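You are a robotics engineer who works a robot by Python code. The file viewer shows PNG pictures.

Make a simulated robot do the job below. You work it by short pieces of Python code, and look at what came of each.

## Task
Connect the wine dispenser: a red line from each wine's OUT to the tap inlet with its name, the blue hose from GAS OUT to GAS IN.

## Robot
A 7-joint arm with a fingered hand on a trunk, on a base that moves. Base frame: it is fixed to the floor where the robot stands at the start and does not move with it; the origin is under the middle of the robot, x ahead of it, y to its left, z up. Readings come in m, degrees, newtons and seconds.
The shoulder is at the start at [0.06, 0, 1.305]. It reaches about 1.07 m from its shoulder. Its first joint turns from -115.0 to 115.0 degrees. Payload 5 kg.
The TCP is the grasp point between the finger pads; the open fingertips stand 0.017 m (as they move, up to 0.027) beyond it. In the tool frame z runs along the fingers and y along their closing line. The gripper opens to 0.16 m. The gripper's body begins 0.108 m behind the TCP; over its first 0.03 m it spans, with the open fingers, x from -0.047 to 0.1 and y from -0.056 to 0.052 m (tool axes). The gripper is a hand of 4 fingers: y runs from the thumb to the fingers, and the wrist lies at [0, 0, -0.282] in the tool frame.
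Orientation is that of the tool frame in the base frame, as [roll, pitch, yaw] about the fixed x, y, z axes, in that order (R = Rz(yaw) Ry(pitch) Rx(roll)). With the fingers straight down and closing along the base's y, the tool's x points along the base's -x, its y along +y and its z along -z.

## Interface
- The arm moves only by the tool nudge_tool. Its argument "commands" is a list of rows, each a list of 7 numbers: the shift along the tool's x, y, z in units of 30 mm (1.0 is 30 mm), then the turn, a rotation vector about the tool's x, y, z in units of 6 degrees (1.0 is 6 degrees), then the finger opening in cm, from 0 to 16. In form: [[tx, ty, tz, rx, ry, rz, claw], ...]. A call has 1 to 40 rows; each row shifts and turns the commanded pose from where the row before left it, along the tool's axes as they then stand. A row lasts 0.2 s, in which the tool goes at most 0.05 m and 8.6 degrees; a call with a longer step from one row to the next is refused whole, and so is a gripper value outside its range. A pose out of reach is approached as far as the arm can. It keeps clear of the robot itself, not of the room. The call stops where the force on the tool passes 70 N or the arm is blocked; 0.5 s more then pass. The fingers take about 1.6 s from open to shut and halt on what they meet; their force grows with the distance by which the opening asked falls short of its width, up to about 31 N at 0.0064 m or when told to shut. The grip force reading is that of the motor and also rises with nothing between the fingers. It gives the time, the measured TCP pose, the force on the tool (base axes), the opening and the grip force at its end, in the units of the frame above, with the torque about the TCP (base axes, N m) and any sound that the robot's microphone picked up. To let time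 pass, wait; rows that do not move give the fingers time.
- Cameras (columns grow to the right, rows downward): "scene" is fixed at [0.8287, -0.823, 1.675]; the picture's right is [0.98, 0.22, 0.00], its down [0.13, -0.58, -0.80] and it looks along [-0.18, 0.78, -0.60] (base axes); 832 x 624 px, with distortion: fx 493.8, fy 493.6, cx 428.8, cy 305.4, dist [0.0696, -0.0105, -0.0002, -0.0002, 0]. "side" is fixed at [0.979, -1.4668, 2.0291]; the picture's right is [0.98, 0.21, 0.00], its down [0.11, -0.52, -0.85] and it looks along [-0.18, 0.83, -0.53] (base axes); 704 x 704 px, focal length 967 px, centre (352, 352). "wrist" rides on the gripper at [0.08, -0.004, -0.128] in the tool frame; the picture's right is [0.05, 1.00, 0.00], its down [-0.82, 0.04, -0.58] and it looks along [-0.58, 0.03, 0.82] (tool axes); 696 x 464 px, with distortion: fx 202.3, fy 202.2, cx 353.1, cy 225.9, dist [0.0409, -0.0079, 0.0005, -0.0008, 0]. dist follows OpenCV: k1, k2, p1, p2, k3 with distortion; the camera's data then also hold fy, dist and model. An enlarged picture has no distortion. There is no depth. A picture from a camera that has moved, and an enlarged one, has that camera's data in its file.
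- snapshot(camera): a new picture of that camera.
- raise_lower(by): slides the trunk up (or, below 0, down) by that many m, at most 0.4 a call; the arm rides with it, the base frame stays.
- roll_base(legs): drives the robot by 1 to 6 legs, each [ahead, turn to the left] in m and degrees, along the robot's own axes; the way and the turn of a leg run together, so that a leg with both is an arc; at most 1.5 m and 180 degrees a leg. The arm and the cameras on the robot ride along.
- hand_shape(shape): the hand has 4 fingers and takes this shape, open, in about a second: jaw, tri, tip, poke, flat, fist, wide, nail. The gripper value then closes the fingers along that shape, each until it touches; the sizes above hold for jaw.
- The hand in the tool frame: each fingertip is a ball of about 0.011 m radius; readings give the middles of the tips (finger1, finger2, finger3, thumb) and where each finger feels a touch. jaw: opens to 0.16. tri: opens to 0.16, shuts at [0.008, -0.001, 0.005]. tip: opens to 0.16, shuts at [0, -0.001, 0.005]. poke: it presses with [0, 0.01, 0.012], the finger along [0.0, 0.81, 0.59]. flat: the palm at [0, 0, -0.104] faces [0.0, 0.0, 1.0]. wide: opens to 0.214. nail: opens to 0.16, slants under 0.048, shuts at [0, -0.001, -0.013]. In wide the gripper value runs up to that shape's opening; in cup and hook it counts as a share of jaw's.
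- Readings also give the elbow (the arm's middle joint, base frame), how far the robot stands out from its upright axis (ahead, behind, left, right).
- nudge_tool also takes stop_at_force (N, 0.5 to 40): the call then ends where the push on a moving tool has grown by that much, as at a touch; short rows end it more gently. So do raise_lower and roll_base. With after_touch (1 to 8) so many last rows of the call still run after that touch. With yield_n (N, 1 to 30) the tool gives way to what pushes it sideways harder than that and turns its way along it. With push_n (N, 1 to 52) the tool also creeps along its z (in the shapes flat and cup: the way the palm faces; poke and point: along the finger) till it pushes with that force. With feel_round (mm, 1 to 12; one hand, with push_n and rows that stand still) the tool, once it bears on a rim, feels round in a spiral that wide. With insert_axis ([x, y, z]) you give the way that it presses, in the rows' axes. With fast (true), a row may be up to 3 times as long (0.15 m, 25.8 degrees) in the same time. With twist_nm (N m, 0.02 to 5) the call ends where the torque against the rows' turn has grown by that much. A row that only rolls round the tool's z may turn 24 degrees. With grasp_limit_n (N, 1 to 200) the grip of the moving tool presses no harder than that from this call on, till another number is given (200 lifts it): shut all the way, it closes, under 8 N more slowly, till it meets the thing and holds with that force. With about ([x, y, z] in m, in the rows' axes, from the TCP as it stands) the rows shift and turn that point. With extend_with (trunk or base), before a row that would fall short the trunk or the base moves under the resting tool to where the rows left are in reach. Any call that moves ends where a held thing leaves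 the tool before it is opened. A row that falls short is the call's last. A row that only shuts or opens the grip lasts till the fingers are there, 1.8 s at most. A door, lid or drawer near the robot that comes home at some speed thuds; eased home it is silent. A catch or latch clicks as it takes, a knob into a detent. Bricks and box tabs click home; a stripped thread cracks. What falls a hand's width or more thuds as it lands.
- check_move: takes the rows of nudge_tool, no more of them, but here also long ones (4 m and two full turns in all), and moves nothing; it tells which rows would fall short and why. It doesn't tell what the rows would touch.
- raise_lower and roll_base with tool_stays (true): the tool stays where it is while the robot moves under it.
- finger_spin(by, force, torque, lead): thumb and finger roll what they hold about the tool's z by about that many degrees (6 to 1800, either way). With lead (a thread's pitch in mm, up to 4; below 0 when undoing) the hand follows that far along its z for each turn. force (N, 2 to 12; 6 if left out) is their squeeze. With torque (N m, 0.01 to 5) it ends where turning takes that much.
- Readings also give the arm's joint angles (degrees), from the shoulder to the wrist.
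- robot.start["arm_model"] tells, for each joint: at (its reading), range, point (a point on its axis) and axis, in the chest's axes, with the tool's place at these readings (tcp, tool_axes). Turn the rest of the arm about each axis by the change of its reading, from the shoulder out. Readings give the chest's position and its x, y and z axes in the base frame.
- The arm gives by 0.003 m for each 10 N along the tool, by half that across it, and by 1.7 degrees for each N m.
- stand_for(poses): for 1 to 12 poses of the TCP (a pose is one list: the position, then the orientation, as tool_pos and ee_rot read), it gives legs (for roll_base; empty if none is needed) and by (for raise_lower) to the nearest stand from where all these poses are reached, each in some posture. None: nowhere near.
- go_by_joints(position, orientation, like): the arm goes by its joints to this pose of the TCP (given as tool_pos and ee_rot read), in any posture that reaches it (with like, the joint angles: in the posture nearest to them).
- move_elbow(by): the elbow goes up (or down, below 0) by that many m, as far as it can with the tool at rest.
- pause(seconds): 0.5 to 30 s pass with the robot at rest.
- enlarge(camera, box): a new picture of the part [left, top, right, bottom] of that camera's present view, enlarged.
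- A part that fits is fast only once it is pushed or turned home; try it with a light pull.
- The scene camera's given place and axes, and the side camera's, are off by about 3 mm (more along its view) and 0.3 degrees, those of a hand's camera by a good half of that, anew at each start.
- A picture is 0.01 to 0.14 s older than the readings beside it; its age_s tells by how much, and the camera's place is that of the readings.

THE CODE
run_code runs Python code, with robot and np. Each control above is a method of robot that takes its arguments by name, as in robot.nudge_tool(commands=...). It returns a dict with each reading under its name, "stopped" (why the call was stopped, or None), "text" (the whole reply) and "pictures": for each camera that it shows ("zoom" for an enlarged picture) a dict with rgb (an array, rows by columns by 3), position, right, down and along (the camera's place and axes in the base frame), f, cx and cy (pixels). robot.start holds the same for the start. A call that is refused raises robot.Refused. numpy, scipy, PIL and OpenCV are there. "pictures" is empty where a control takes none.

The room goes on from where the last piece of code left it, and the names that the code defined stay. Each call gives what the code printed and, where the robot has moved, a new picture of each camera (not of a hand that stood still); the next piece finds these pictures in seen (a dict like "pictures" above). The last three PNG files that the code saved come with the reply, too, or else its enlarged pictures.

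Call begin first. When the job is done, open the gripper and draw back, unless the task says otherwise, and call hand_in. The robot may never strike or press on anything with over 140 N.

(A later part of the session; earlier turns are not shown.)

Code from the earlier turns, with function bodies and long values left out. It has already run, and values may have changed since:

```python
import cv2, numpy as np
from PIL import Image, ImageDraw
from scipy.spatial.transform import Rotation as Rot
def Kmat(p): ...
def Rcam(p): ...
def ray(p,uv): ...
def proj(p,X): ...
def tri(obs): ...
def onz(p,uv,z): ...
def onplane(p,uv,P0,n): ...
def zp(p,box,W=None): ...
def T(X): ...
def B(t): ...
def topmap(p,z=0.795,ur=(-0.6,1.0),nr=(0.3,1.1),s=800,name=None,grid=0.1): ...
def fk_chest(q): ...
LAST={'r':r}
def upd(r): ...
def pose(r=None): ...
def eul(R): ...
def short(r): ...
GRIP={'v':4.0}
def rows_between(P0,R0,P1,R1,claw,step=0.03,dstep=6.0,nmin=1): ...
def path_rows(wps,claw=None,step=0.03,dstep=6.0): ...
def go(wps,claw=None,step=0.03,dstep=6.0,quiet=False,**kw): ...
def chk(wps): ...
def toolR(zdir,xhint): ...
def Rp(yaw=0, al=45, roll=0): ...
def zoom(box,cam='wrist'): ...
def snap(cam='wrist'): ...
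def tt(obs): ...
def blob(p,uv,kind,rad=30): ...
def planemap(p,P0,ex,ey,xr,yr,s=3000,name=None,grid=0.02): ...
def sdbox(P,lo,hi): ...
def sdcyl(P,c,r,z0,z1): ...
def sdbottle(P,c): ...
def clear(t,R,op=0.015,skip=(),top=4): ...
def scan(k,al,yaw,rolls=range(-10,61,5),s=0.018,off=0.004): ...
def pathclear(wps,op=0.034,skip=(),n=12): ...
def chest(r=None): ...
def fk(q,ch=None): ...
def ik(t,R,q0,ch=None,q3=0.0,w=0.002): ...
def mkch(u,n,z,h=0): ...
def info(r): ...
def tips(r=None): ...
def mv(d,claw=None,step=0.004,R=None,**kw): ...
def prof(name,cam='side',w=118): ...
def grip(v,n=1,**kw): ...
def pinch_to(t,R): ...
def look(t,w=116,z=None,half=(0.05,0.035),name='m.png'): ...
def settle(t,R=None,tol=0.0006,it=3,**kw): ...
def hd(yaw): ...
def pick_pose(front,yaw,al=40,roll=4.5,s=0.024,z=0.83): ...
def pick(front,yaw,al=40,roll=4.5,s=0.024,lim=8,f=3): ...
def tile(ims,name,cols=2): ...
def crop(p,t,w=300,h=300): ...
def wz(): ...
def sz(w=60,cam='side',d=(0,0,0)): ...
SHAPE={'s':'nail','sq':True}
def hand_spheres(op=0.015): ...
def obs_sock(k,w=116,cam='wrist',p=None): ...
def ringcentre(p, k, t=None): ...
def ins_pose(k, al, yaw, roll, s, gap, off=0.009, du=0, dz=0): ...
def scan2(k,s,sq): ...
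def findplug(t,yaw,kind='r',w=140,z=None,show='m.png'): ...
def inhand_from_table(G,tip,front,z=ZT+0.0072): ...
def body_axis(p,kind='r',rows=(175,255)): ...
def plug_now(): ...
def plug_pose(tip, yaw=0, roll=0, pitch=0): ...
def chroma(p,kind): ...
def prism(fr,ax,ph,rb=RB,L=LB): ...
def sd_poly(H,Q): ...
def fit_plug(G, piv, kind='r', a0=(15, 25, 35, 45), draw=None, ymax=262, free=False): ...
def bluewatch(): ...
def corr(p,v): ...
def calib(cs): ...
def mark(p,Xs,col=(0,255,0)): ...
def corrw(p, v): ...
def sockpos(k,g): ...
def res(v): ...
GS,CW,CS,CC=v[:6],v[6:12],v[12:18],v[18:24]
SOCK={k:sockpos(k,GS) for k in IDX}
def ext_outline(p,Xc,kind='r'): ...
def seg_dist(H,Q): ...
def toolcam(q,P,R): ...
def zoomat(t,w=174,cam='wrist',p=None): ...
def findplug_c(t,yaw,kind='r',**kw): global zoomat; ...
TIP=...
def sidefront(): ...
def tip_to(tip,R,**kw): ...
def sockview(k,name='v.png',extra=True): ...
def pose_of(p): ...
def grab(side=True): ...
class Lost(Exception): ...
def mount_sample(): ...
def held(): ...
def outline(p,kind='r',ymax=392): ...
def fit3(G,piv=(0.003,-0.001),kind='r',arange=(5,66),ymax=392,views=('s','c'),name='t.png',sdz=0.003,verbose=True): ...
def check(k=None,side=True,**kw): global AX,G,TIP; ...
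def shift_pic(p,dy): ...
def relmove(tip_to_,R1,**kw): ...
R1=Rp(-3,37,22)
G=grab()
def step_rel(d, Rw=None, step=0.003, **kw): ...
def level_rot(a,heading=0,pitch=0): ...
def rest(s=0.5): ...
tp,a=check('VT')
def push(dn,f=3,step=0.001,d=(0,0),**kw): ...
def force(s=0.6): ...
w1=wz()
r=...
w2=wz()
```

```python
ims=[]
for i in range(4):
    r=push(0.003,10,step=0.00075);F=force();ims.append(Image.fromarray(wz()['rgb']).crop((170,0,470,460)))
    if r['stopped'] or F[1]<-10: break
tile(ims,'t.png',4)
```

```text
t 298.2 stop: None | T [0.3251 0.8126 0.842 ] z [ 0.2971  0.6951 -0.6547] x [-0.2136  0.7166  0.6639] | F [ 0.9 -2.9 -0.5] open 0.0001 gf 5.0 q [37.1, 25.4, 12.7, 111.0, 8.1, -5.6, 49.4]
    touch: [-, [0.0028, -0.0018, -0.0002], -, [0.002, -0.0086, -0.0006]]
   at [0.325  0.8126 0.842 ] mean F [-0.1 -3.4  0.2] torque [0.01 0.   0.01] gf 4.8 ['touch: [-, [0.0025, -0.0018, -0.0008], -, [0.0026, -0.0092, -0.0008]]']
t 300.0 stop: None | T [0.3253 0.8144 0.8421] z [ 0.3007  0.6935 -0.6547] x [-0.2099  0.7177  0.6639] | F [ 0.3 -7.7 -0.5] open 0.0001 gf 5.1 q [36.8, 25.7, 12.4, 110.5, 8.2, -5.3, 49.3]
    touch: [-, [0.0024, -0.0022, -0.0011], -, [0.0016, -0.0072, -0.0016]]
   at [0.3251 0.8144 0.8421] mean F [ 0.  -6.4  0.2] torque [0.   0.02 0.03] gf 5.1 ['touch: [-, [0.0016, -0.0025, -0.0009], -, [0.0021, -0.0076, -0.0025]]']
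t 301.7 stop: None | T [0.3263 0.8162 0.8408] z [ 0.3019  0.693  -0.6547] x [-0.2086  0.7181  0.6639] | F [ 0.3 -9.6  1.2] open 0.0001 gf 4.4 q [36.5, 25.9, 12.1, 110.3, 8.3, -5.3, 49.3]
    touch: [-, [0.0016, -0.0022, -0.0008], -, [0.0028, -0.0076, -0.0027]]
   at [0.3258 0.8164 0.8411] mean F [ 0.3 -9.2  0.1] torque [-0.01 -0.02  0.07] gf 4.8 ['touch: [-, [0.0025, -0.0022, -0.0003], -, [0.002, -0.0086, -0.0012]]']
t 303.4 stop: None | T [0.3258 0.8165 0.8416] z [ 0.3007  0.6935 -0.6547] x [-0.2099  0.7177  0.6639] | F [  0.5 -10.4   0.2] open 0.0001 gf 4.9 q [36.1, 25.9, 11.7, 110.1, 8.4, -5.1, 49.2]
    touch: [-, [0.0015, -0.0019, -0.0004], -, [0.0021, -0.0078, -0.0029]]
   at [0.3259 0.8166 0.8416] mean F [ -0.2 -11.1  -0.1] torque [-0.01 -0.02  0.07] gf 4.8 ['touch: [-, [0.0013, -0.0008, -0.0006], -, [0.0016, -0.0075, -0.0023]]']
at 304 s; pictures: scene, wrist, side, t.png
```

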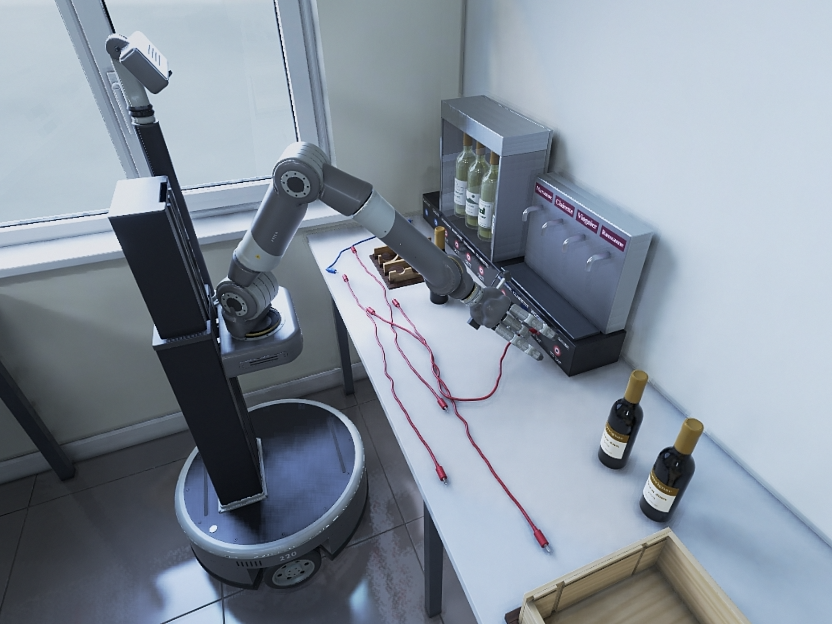

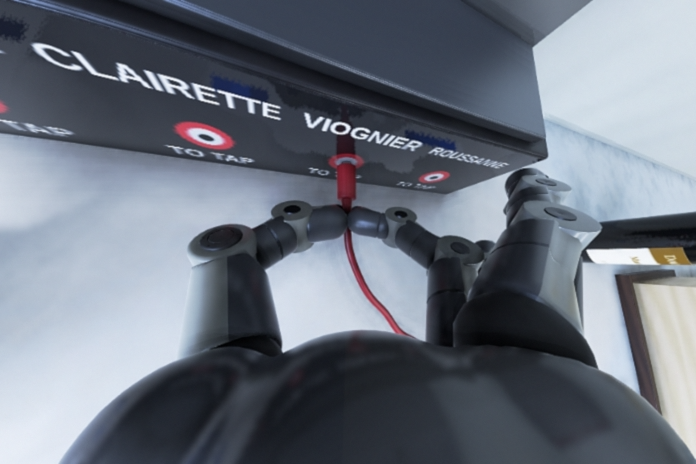

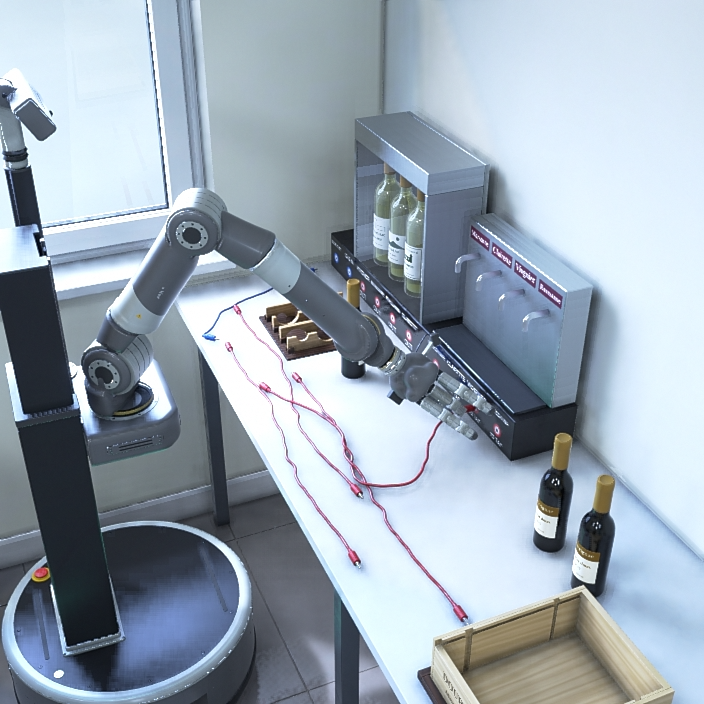

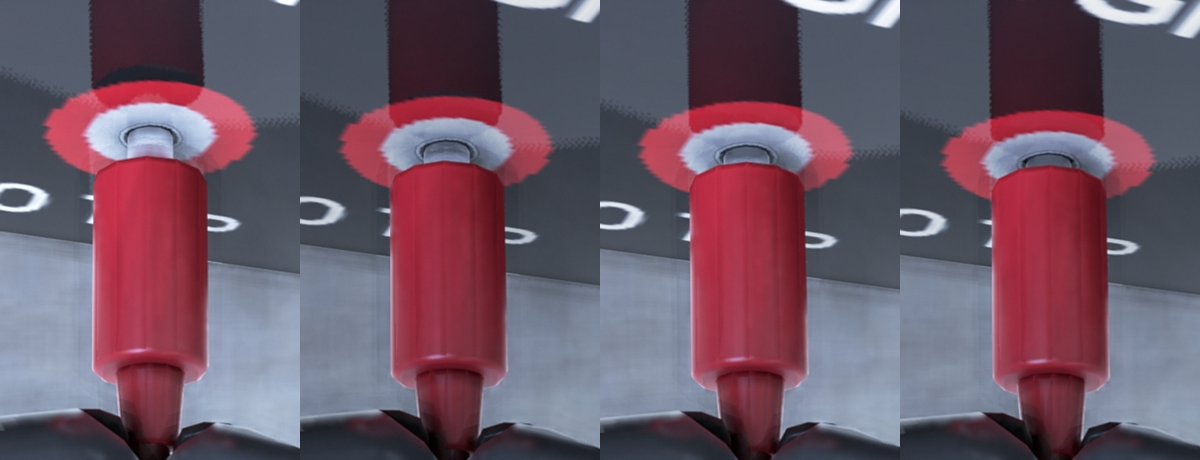

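```python
ims=[]
for i in range(4):
    r=push(0.003,12,step=0.00075);F=force();ims.append(Image.fromarray(wz()['rgb']).crop((170,0,470,460)))
    if r['stopped'] or F[1]<-22 or 'click' in r['text']: break
tile(ims,'t.png',4);print(sidefront())
```

```text
t 305.1 stop: None | T [0.326  0.8195 0.8407] z [ 0.3007  0.6935 -0.6547] x [-0.2099  0.7177  0.6639] | F [ 0.  -8.7  1.7] open 0.0001 gf 5.0 q [35.4, 26.3, 11.2, 109.5, 8.6, -5.0, 49.2]
    touch: [-, [-0.0004, -0.0033, -0.0013], -, [0.0001, -0.0071, -0.0026]] | heard: snap
   at [0.326  0.8195 0.8407] mean F [ 0.5 -8.2  1.1] torque [-0.    0.03  0.05] gf 4.5 ['touch: [-, [0.0001, -0.0025, -0.0022], -, [-0.0001, -0.0073, -0.0028]]']
t 306.7 stop: None | T [0.3265 0.8226 0.8409] z [ 0.3006  0.692  -0.6563] x [-0.209   0.7192  0.6626] | F [ -0.8 -14.3   2.9] open 0.0001 gf 5.2 q [35.1, 26.6, 10.9, 109.0, 8.7, -4.6, 49.1]
    touch: [-, [0.0, -0.003, -0.0014], -, [-0.0004, -0.0066, -0.0025]]
   at [0.3265 0.8226 0.8409] mean F [ -1.1 -14.5   2.5] torque [-0.02  0.03  0.09] gf 5.0 ['touch: [-, [-0.0006, -0.0029, -0.0015], -, [0.0, -0.0064, -0.0028]]']
t 308.3 stop: None | T [0.3268 0.8222 0.8415] z [ 0.2982  0.6931 -0.6563] x [-0.2115  0.7185  0.6626] | F [  0.  -12.5   1.3] open 0.0001 gf 5.5 q [34.9, 26.6, 10.7, 108.8, 8.7, -4.4, 49.0]
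    touch: [-, [-0.0008, -0.0029, -0.003], -, [-0.0001, -0.0074, -0.0041]]
   at [0.3263 0.8268 0.8433] mean F [-0.4 -8.5  4.8] torque [-0.05  0.01  0.02] gf 4.9 ['touch: [-, [-0.0029, -0.0037, -0.0078], -, [-0.0026, -0.0065, -0.0082]]']
t 310.1 stop: None | T [0.3266 0.8293 0.8434] z [ 0.3002  0.6934 -0.6551] x [-0.2127  0.7181  0.6626] | F [-0.6 -9.3  6.5] open 0.0001 gf 5.2 q [33.9, 26.9, 9.9, 107.9, 8.9, -4.0, 48.9]
    touch: [-, -, -, [-0.0052, -0.0059, -0.0078]]
   at [0.325  0.8324 0.8437] mean F [-1.6 -3.5  5.9] torque [-0.06  0.02 -0.02] gf 8.9 ['touch: [-, -, -, [-0.004, -0.0046, -0.0089]]']
0.8558632860825925
at 311 s; pictures: scene, wrist, side, t.png
```

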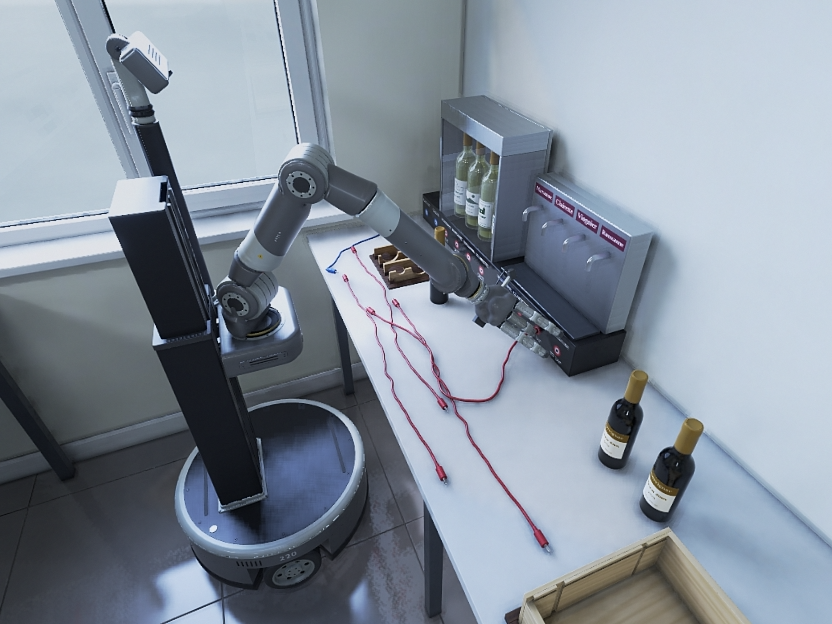

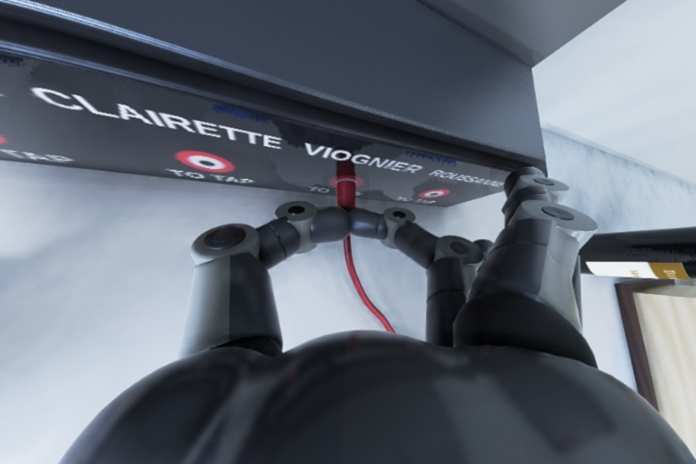

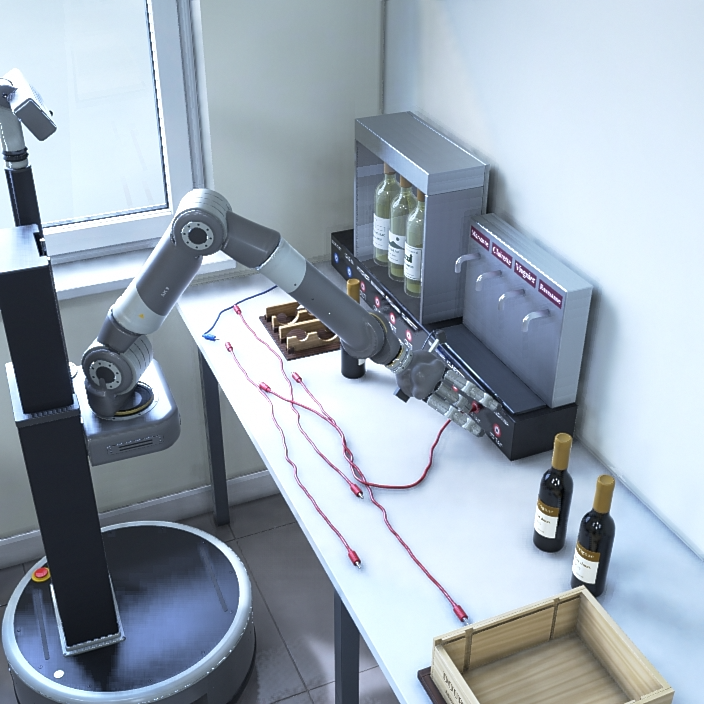

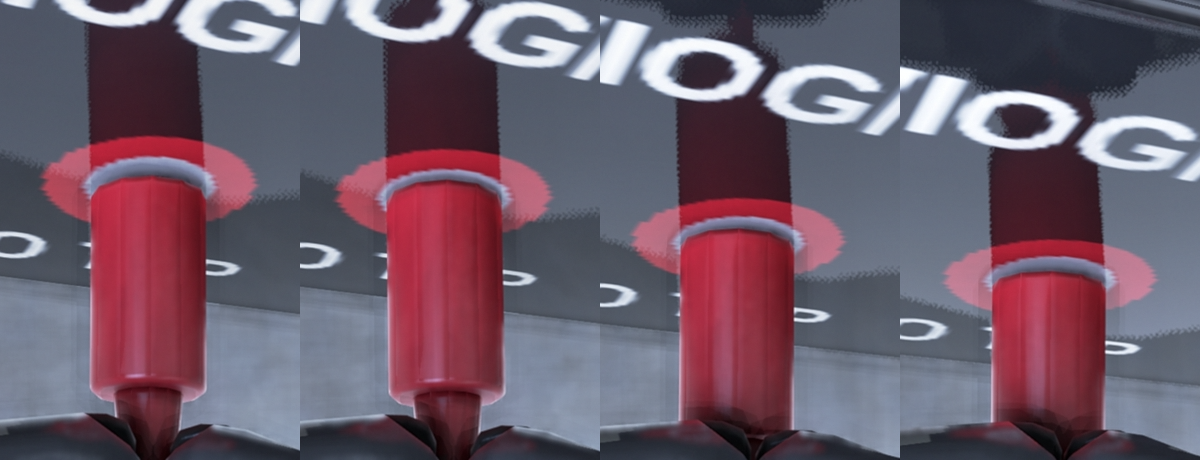

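```python
r=push(-0.004,30,step=0.002,d=(0,0.002))
r=grip(2.6,2)
r=mv([0,-0.025,0.05],step=0.012)
r=go([([0.25,0.66,1.08],Rp(20,25,0))],claw=4.0);info(r)
def survey(ur=(-0.55,0.85),nr=(0.38,0.9),s=1000,name='m.png'):
    p=corr(zoom([165,250,545,630],'side'),CS)
    topmap(p,z=0.803,ur=ur,nr=nr,s=s,name=name,grid=0.05)
survey()
```

```text
t 311.8 stop: None | T [0.3263 0.8304 0.8448] z [ 0.3069  0.696  -0.6492] x [-0.2146  0.7151  0.6652] | F [-1.5 -0.4  4.8] open 0.0001 gf 12.2 q [32.9, 26.7, 8.9, 108.2, 9.5, -4.7, 49.0]
    touch: [[0.0369, 0.0958, 0.01], -, -, -]
t 313.6 stop: None | T [0.3262 0.8305 0.8447] z [ 0.3044  0.6955 -0.6509] x [-0.2161  0.7159  0.6639] | F [ 0.7 -0.  -0.5] open 0.0257 gf 0.2 q [32.6, 26.6, 8.7, 108.3, 9.7, -4.7, 49.0]
    mean force: [-0.49, -0.09, 0.45]
t 315.1 stop: None | T [0.3254 0.8035 0.8936] z [ 0.3077  0.6897 -0.6555] x [-0.2137  0.7214  0.6587] | F [0.3 0.8 0.2] open 0.0257 gf 0.2 q [36.2, 19.6, 11.0, 110.4, 7.8, 1.6, 47.2]
t 317.4 stop: None | T [0.2521 0.6597 1.0795] z [-0.1443  0.4023 -0.9041] x [-0.3122  0.8485  0.4274] | F [-0.7 -0.7  0.5] open 0.0366 gf 0.1 q [59.0, 5.5, 24.8, 89.8, -5.2, 84.9, 5.1]
   elbow [0.0577 0.2259 1.3275] chest [0.0023 0.1154 0.9458] head [0.097, 0.072, 33.8]
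at 317 s; pictures: scene, wrist, side, m.png
```

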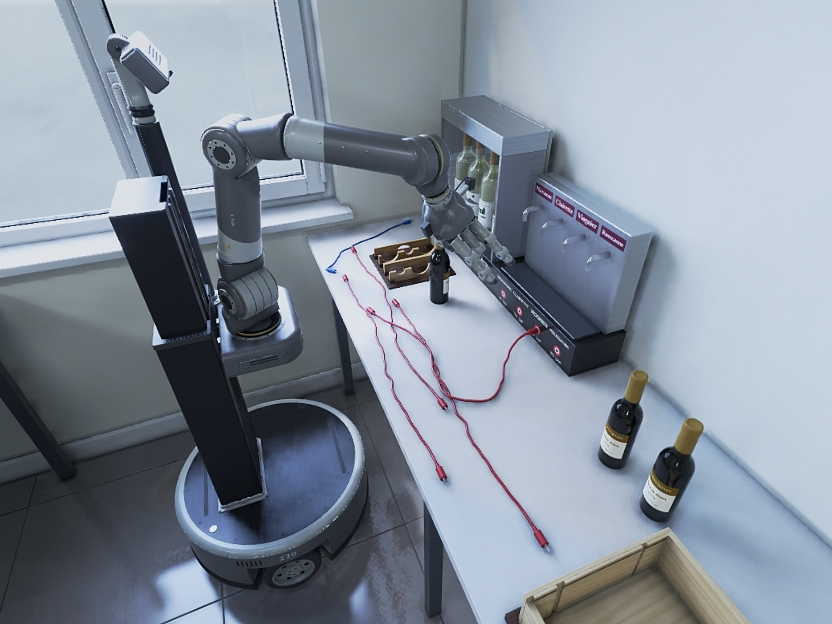

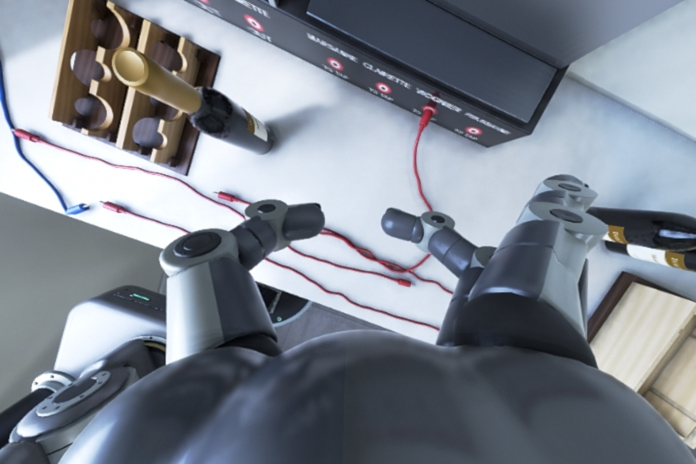

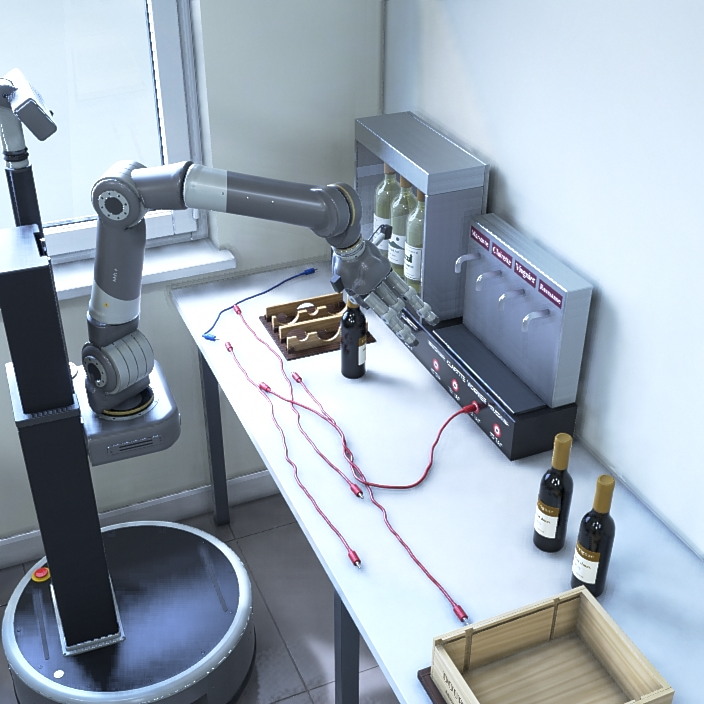

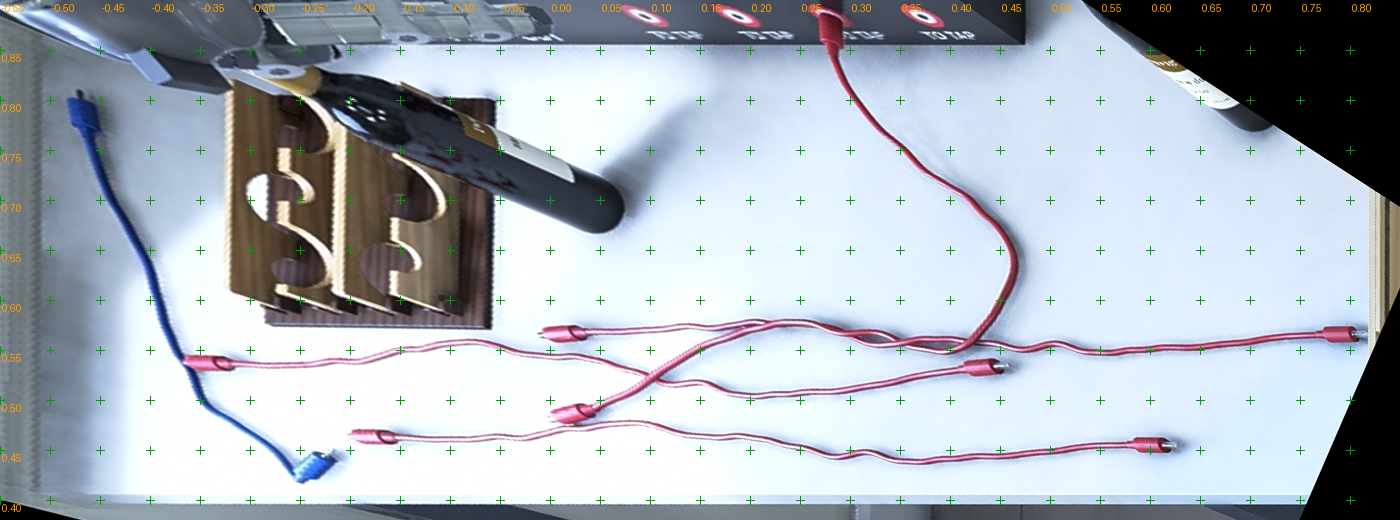

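```python
SHAPE['sq']=False
wps=[([0.15,0.55,1.02],Rp(60,30,0)),([0.07,0.50,0.93],Rp(95,34,4)),pick_pose([0.005,0.484],100,34,5,0.030,0.87)]
pathclear(wps,0.04);c=chk(wps)
if 'every row' in c['text']:
    r=go(wps);info(r);rest()
    fp=findplug_c([0.025,0.487],100)
```

```text
clear [(134.5, 'bottle', 'f1'), (36.2, 'bottle', 'f1'), (36.6, 'bottle', 'f3')]
every row is in reach
fingertips at the last pose, as now bent (base frame): [[0.488, 0.361, 0.9], [0.44, 0.278, 0.873], [0.525, 0.327, 0.866], [0.397, 0.233, 0.869]]
t 321.1 stop: None | T [0.0257 0.4916 0.8573] z [-0.5669 -0.0327 -0.8231] x [-0.8052 -0.1889  0.5621] | F [-0.4  0.1  0.3] open 0.0366 gf 0.1 q [52.0, 3.0, 24.9, 130.6, 6.2, 82.0, -79.8]
   elbow [0.0407 0.2205 1.3315] chest [0.0022 0.1153 0.9458] head [0.097, 0.072, 33.8]
plug front [0.0118 0.4777] yaw 112.9 len 30.0 width 14.1
at 322 s; pictures: scene, wrist, side, m.png
```

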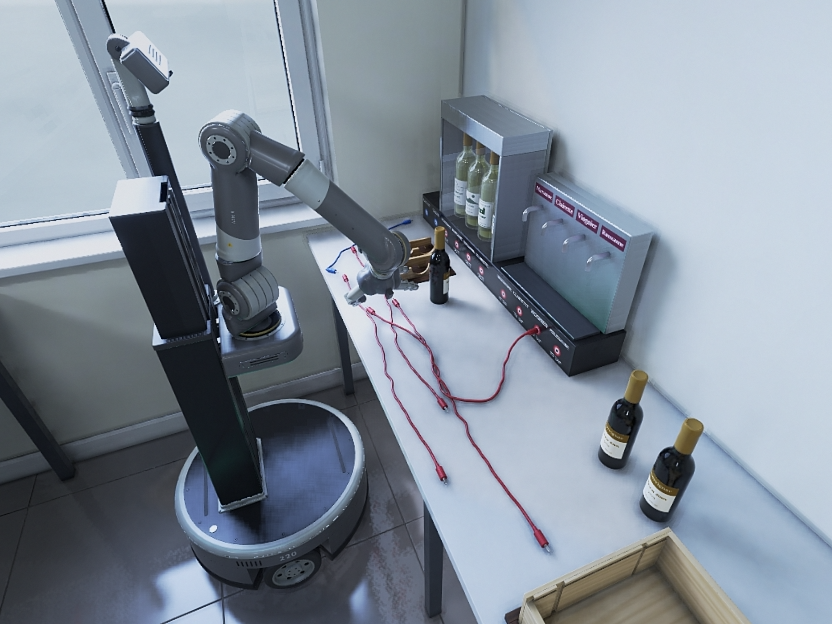

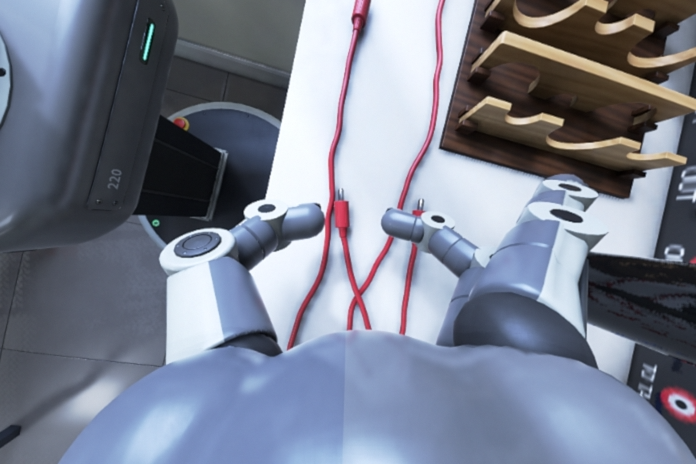

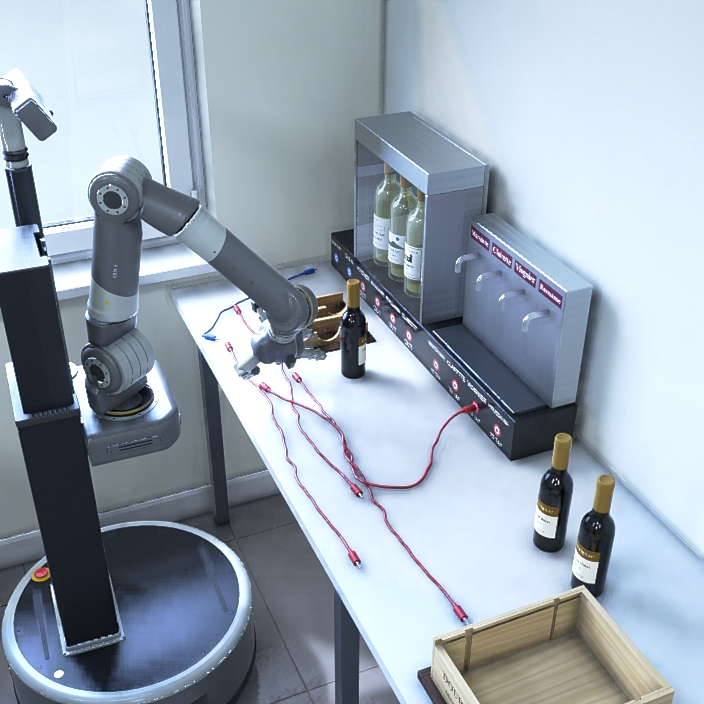

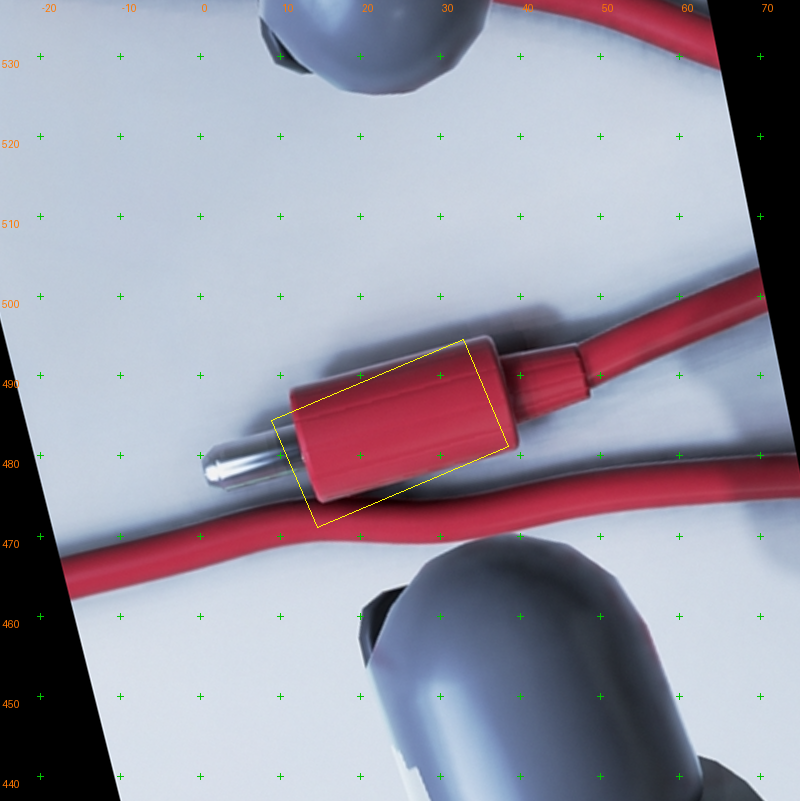

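```python
r=grip(2.4)
f_=np.array([0.013,0.4812]);y=105.3
t,R=pick_pose(f_,y,34,4.5,0.028,0.835);r=go([(t,R)],step=0.008,quiet=True);r=settle(t,R,tol=0.001)
t,R=pick_pose(f_,y,34,4.5,0.028,0.8225);r=go([(t,R)],step=0.002,stop_at_force=2.5);print(tips())
r=mv(hd(y-90)*0.026,step=0.003,stop_at_force=3)
rest();P,R=pose();c=T(P)
fp=findplug_c([c[0]-0.005,c[1]],100,w=170)
```

```text
t 322.9 stop: None | T [0.026  0.4918 0.8573] z [-0.5662 -0.028  -0.8238] x [-0.8065 -0.1877  0.5606] | F [-0.8  0.1 -0.1] open 0.024 gf 0.1 q [52.0, 2.9, 24.9, 130.7, 6.2, 82.0, -79.8]
    mean force: [0.05, 0.07, 0.28]
t 325.8 stop: None | T [0.0335 0.4898 0.824 ] z [-0.5575 -0.0881 -0.8255] x [-0.7867 -0.2617  0.5592] | F [-0.7 -0.8  0.4] open 0.024 gf 0.1 q [56.5, 9.5, 31.1, 130.1, 3.3, 76.8, -80.2]
t 327.5 stop: None | T [0.034  0.4893 0.8126] z [-0.5569 -0.0798 -0.8267] x [-0.788  -0.2637  0.5563] | F [0.  0.2 0.6] open 0.024 gf 0.1 q [56.3, 10.8, 30.8, 130.8, 4.2, 74.3, -80.1]
[[-0.0143  0.603   0.8518]
 [ 0.0348  0.5107  0.8241]
 [ 0.0318  0.6122  0.8144]
 [ 0.0482  0.4657  0.8225]]
t 329.7 stop: None | T [0.026  0.5136 0.8132] z [-0.5551 -0.0822 -0.8277] x [-0.7876 -0.2681  0.5548] | F [ 0.2 -0.4 -0.9] open 0.024 gf 0.0 q [53.7, 13.4, 31.4, 127.8, 4.2, 73.2, -76.4]
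plug front [0.0004 0.4959] yaw 104.1 len 26.0 width 13.8
at 330 s; pictures: scene, wrist, side, m.png
```

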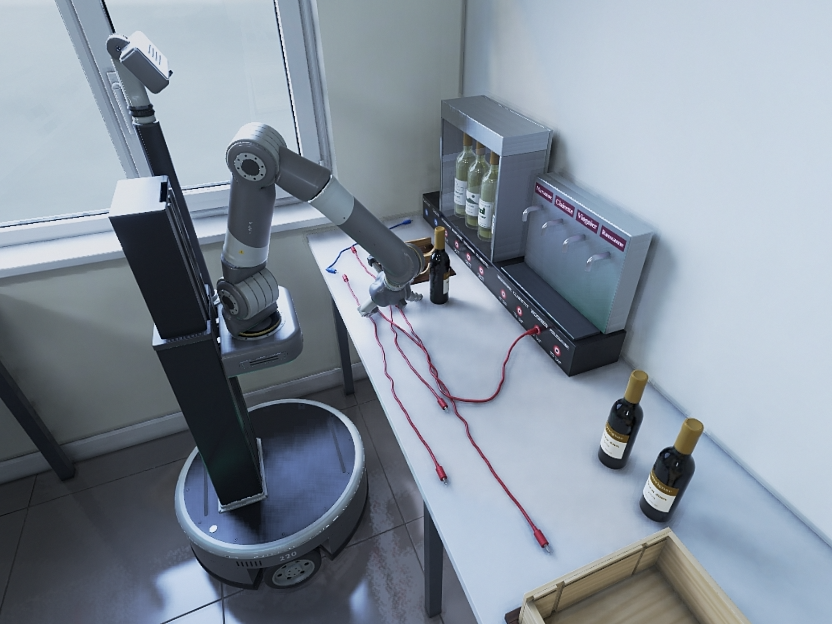

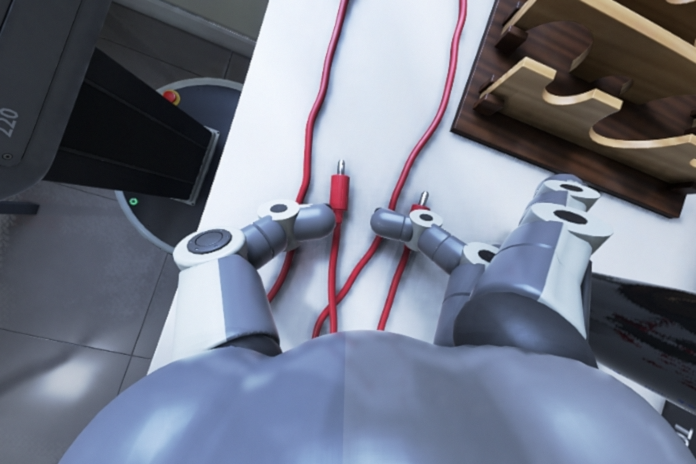

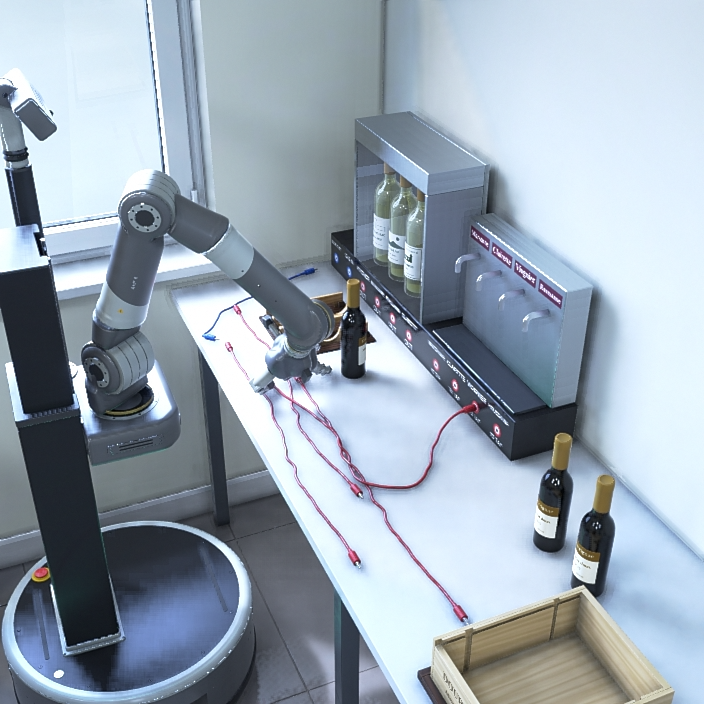

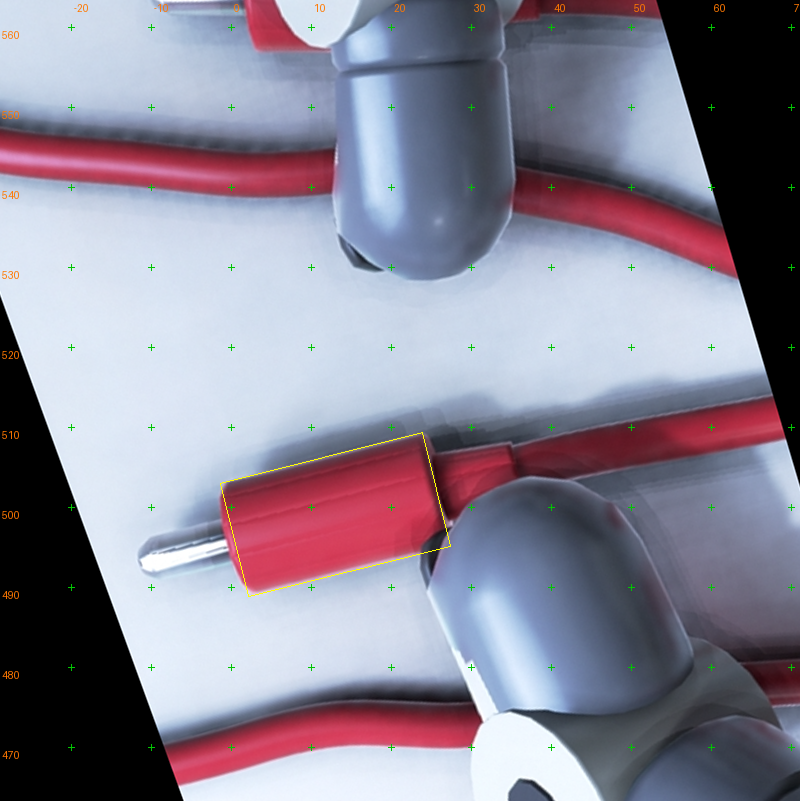

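```python
import inspect
survey()
snap('wrist')
```

```text
at 330 s; pictures: m.png
```

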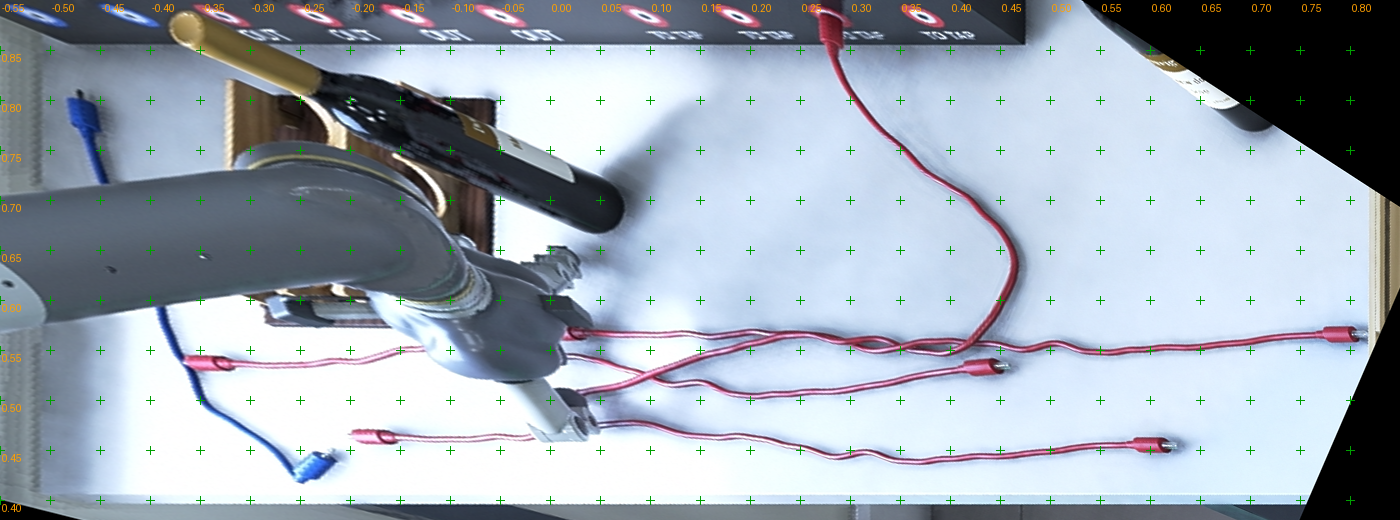

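```python
p=snap('wrist');Image.fromarray(p['rgb']).save('a.png')
q=snap('scene');Image.fromarray(q['rgb']).save('b.png')
print(tips(), LAST['r']['fingertips'])
w=zoom([253,100,449,231]);Image.fromarray(w['rgb']).save('c.png')
```

```text
[[-0.0227  0.627   0.8523]
 [ 0.0268  0.5349  0.8246]
 [ 0.0234  0.6364  0.815 ]
 [ 0.0403  0.49    0.823 ]] [[0.0299, 0.1253, -0.0146], [0.0001, 0.0214, -0.0117], [-0.0297, 0.1189, -0.0101], [0.0005, -0.0255, -0.0142]]
at 330 s; pictures: a.png, b.png, c.png
```

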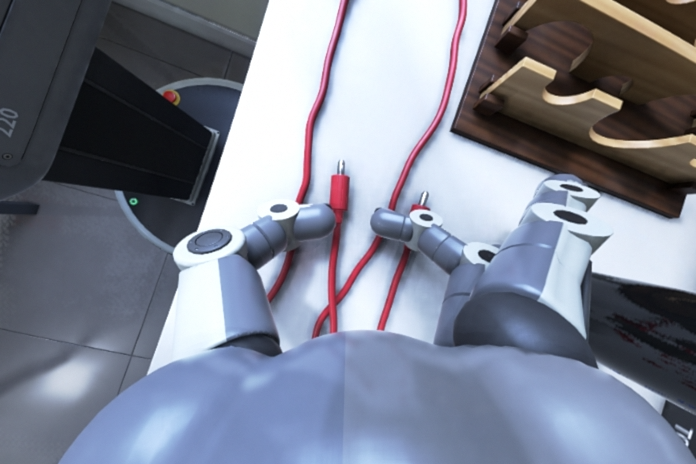

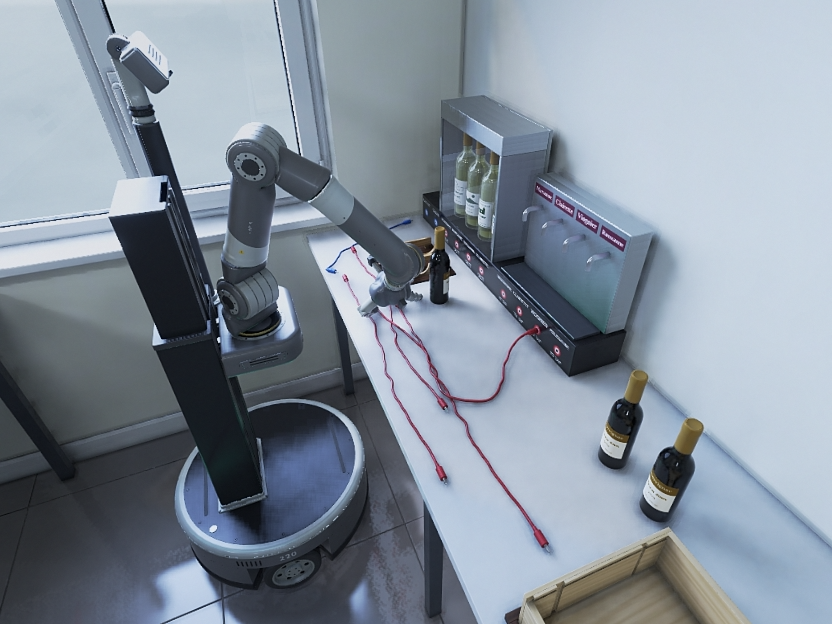

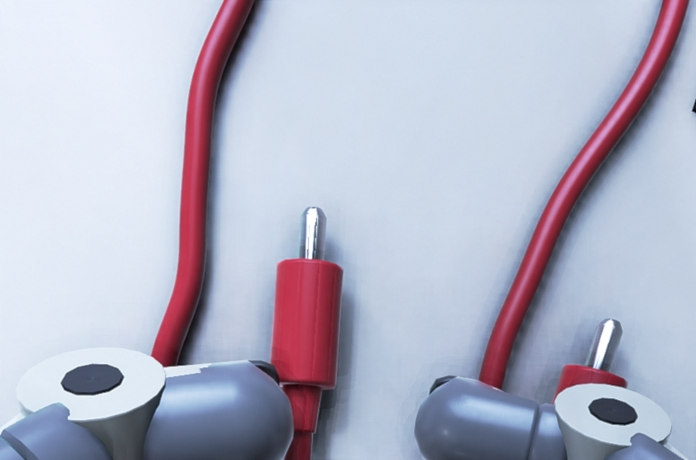

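```python
fr,yw=findplug_c([0.01,0.498],104,'r',show='m.png')
t,R=pick_pose(fr,yw,36,5.5,0.044,0.8245)
print(t,T(pose()[0]))
go([(t,R)],claw=1.9,step=0.003,stop_at_force=3)
print(tips())
w=zoom([253,120,449,251]);Image.fromarray(w['rgb']).save('c.png')
```

```text
plug front [0.0004 0.4959] yaw 104.1 len 26.0 width 13.9
[0.035  0.5072 0.8142] [0.026  0.5134 0.8131]
t 331.6 stop: None | T [0.0362 0.506  0.8126] z [-0.591  -0.0701 -0.8037] x [-0.7699 -0.2487  0.5878] | F [ 0.7 -0.5 -0.2] open 0.0184 gf 0.0 q [55.8, 14.1, 30.5, 127.9, 4.5, 75.2, -79.6]
[[-0.0084  0.6206  0.8536]
 [ 0.0391  0.5264  0.8241]
 [ 0.0382  0.6347  0.8185]
 [ 0.0499  0.486   0.8211]]
at 332 s; pictures: scene, wrist, side, m.png, c.png
```

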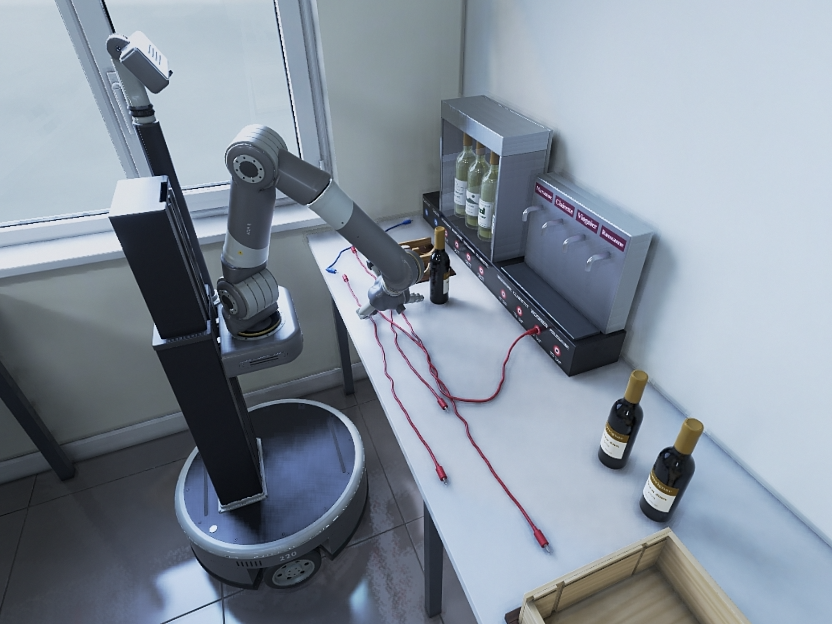

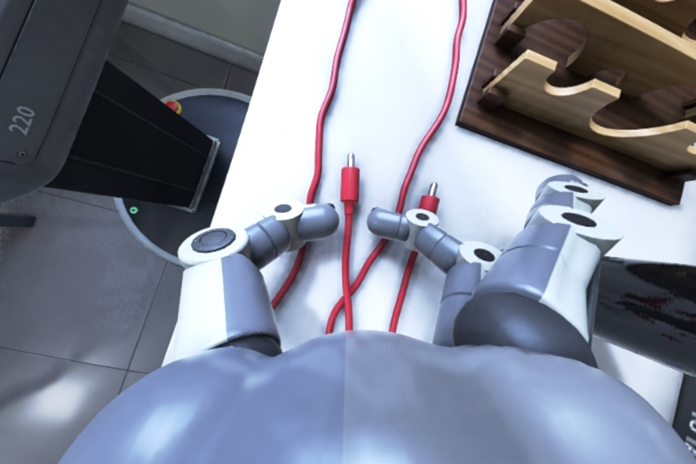

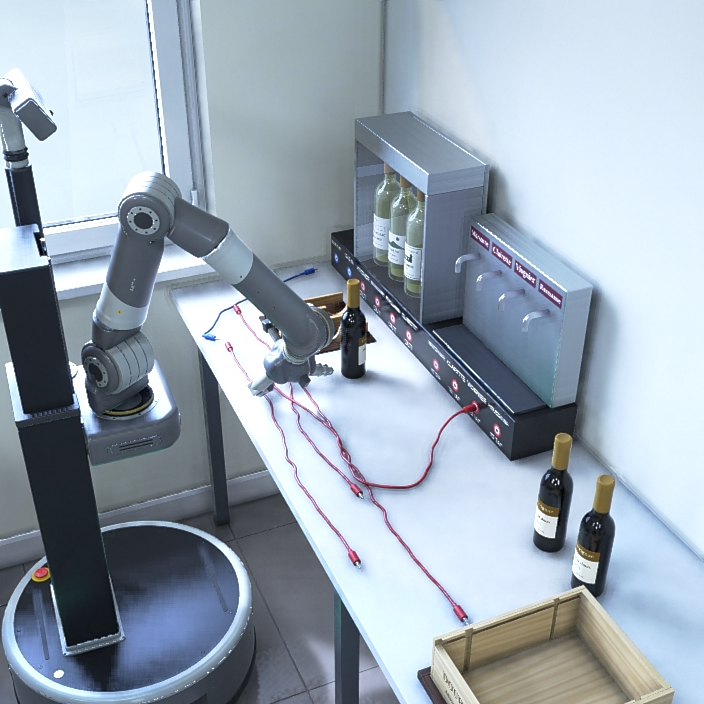

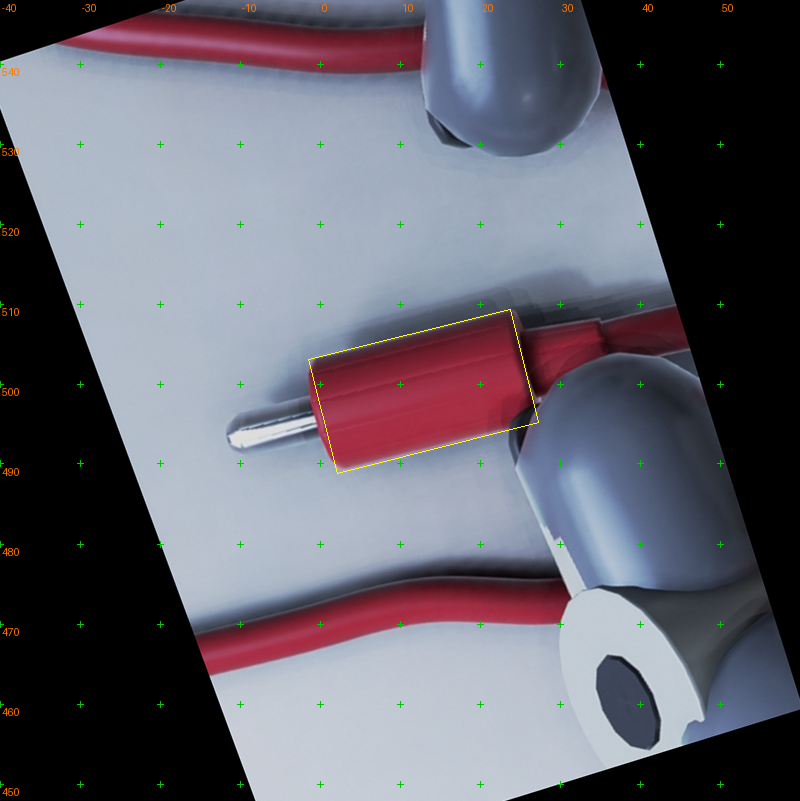

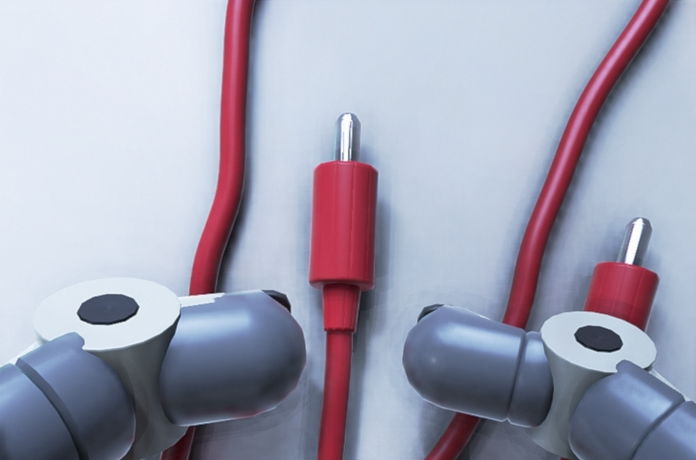

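```python
P,R=pose()
r=go([(T(P)+np.array([-0.0005,0,-0.012]),R)],step=0.001,stop_at_force=3);print(tips())
w=zoom([253,120,449,251]);a_=Image.fromarray(w['rgb'])
r=grip(0,3,grasp_limit_n=3.5);print(tips());print(r['fingertips'])
w=zoom([253,120,449,251]);tile([a_,w],'c.png',2)
```

```text
t 334.1 stop: stopped in row 10: the force on the tool changed by as much as was asked; the commanded pose now lies on the row's line, as far along as the tool got | T [0.0339 0.5071 0.8063] z [-0.5902 -0.0724 -0.804 ] x [-0.7703 -0.2473  0.5878] | F [-0.2 -1.2  1.9] open 0.0191 gf 0.1 q [55.4, 15.0, 30.3, 128.1, 4.7, 73.8, -79.0]
    stopped in row 10: the force on the tool changed by as much as was asked; the commanded pose now lies on the row's line, as far along as the tool got
[[-0.0107  0.6218  0.8469]
 [ 0.0368  0.5275  0.8178]
 [ 0.0359  0.6358  0.8119]
 [ 0.0475  0.4863  0.8159]]
t 335.9 stop: None | T [0.0349 0.507  0.8069] z [-0.5902 -0.0683 -0.8043] x [-0.77   -0.2517  0.5864] | F [-0.  -0.4  5.2] open 0.0 gf 3.4 q [55.5, 14.8, 30.3, 128.2, 5.0, 73.7, -79.3]
    mean force: [-0.41, -1.19, 2.96] | touch: [-, [0.0029, 0.0019, -0.0011], [-0.0354, 0.1185, -0.003], [0.0038, -0.0063, -0.0005]]
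[[-0.0125  0.6107  0.8409]
 [ 0.0387  0.5169  0.8159]
 [ 0.0351  0.6299  0.8087]
 [ 0.0459  0.4943  0.815 ]]
[[0.0304, 0.1149, -0.0064], [-0.0001, 0.0095, -0.0101], [-0.03, 0.1188, -0.0099], [-0.0005, -0.0141, -0.0121]]
at 336 s; pictures: scene, wrist, side, c.png
```

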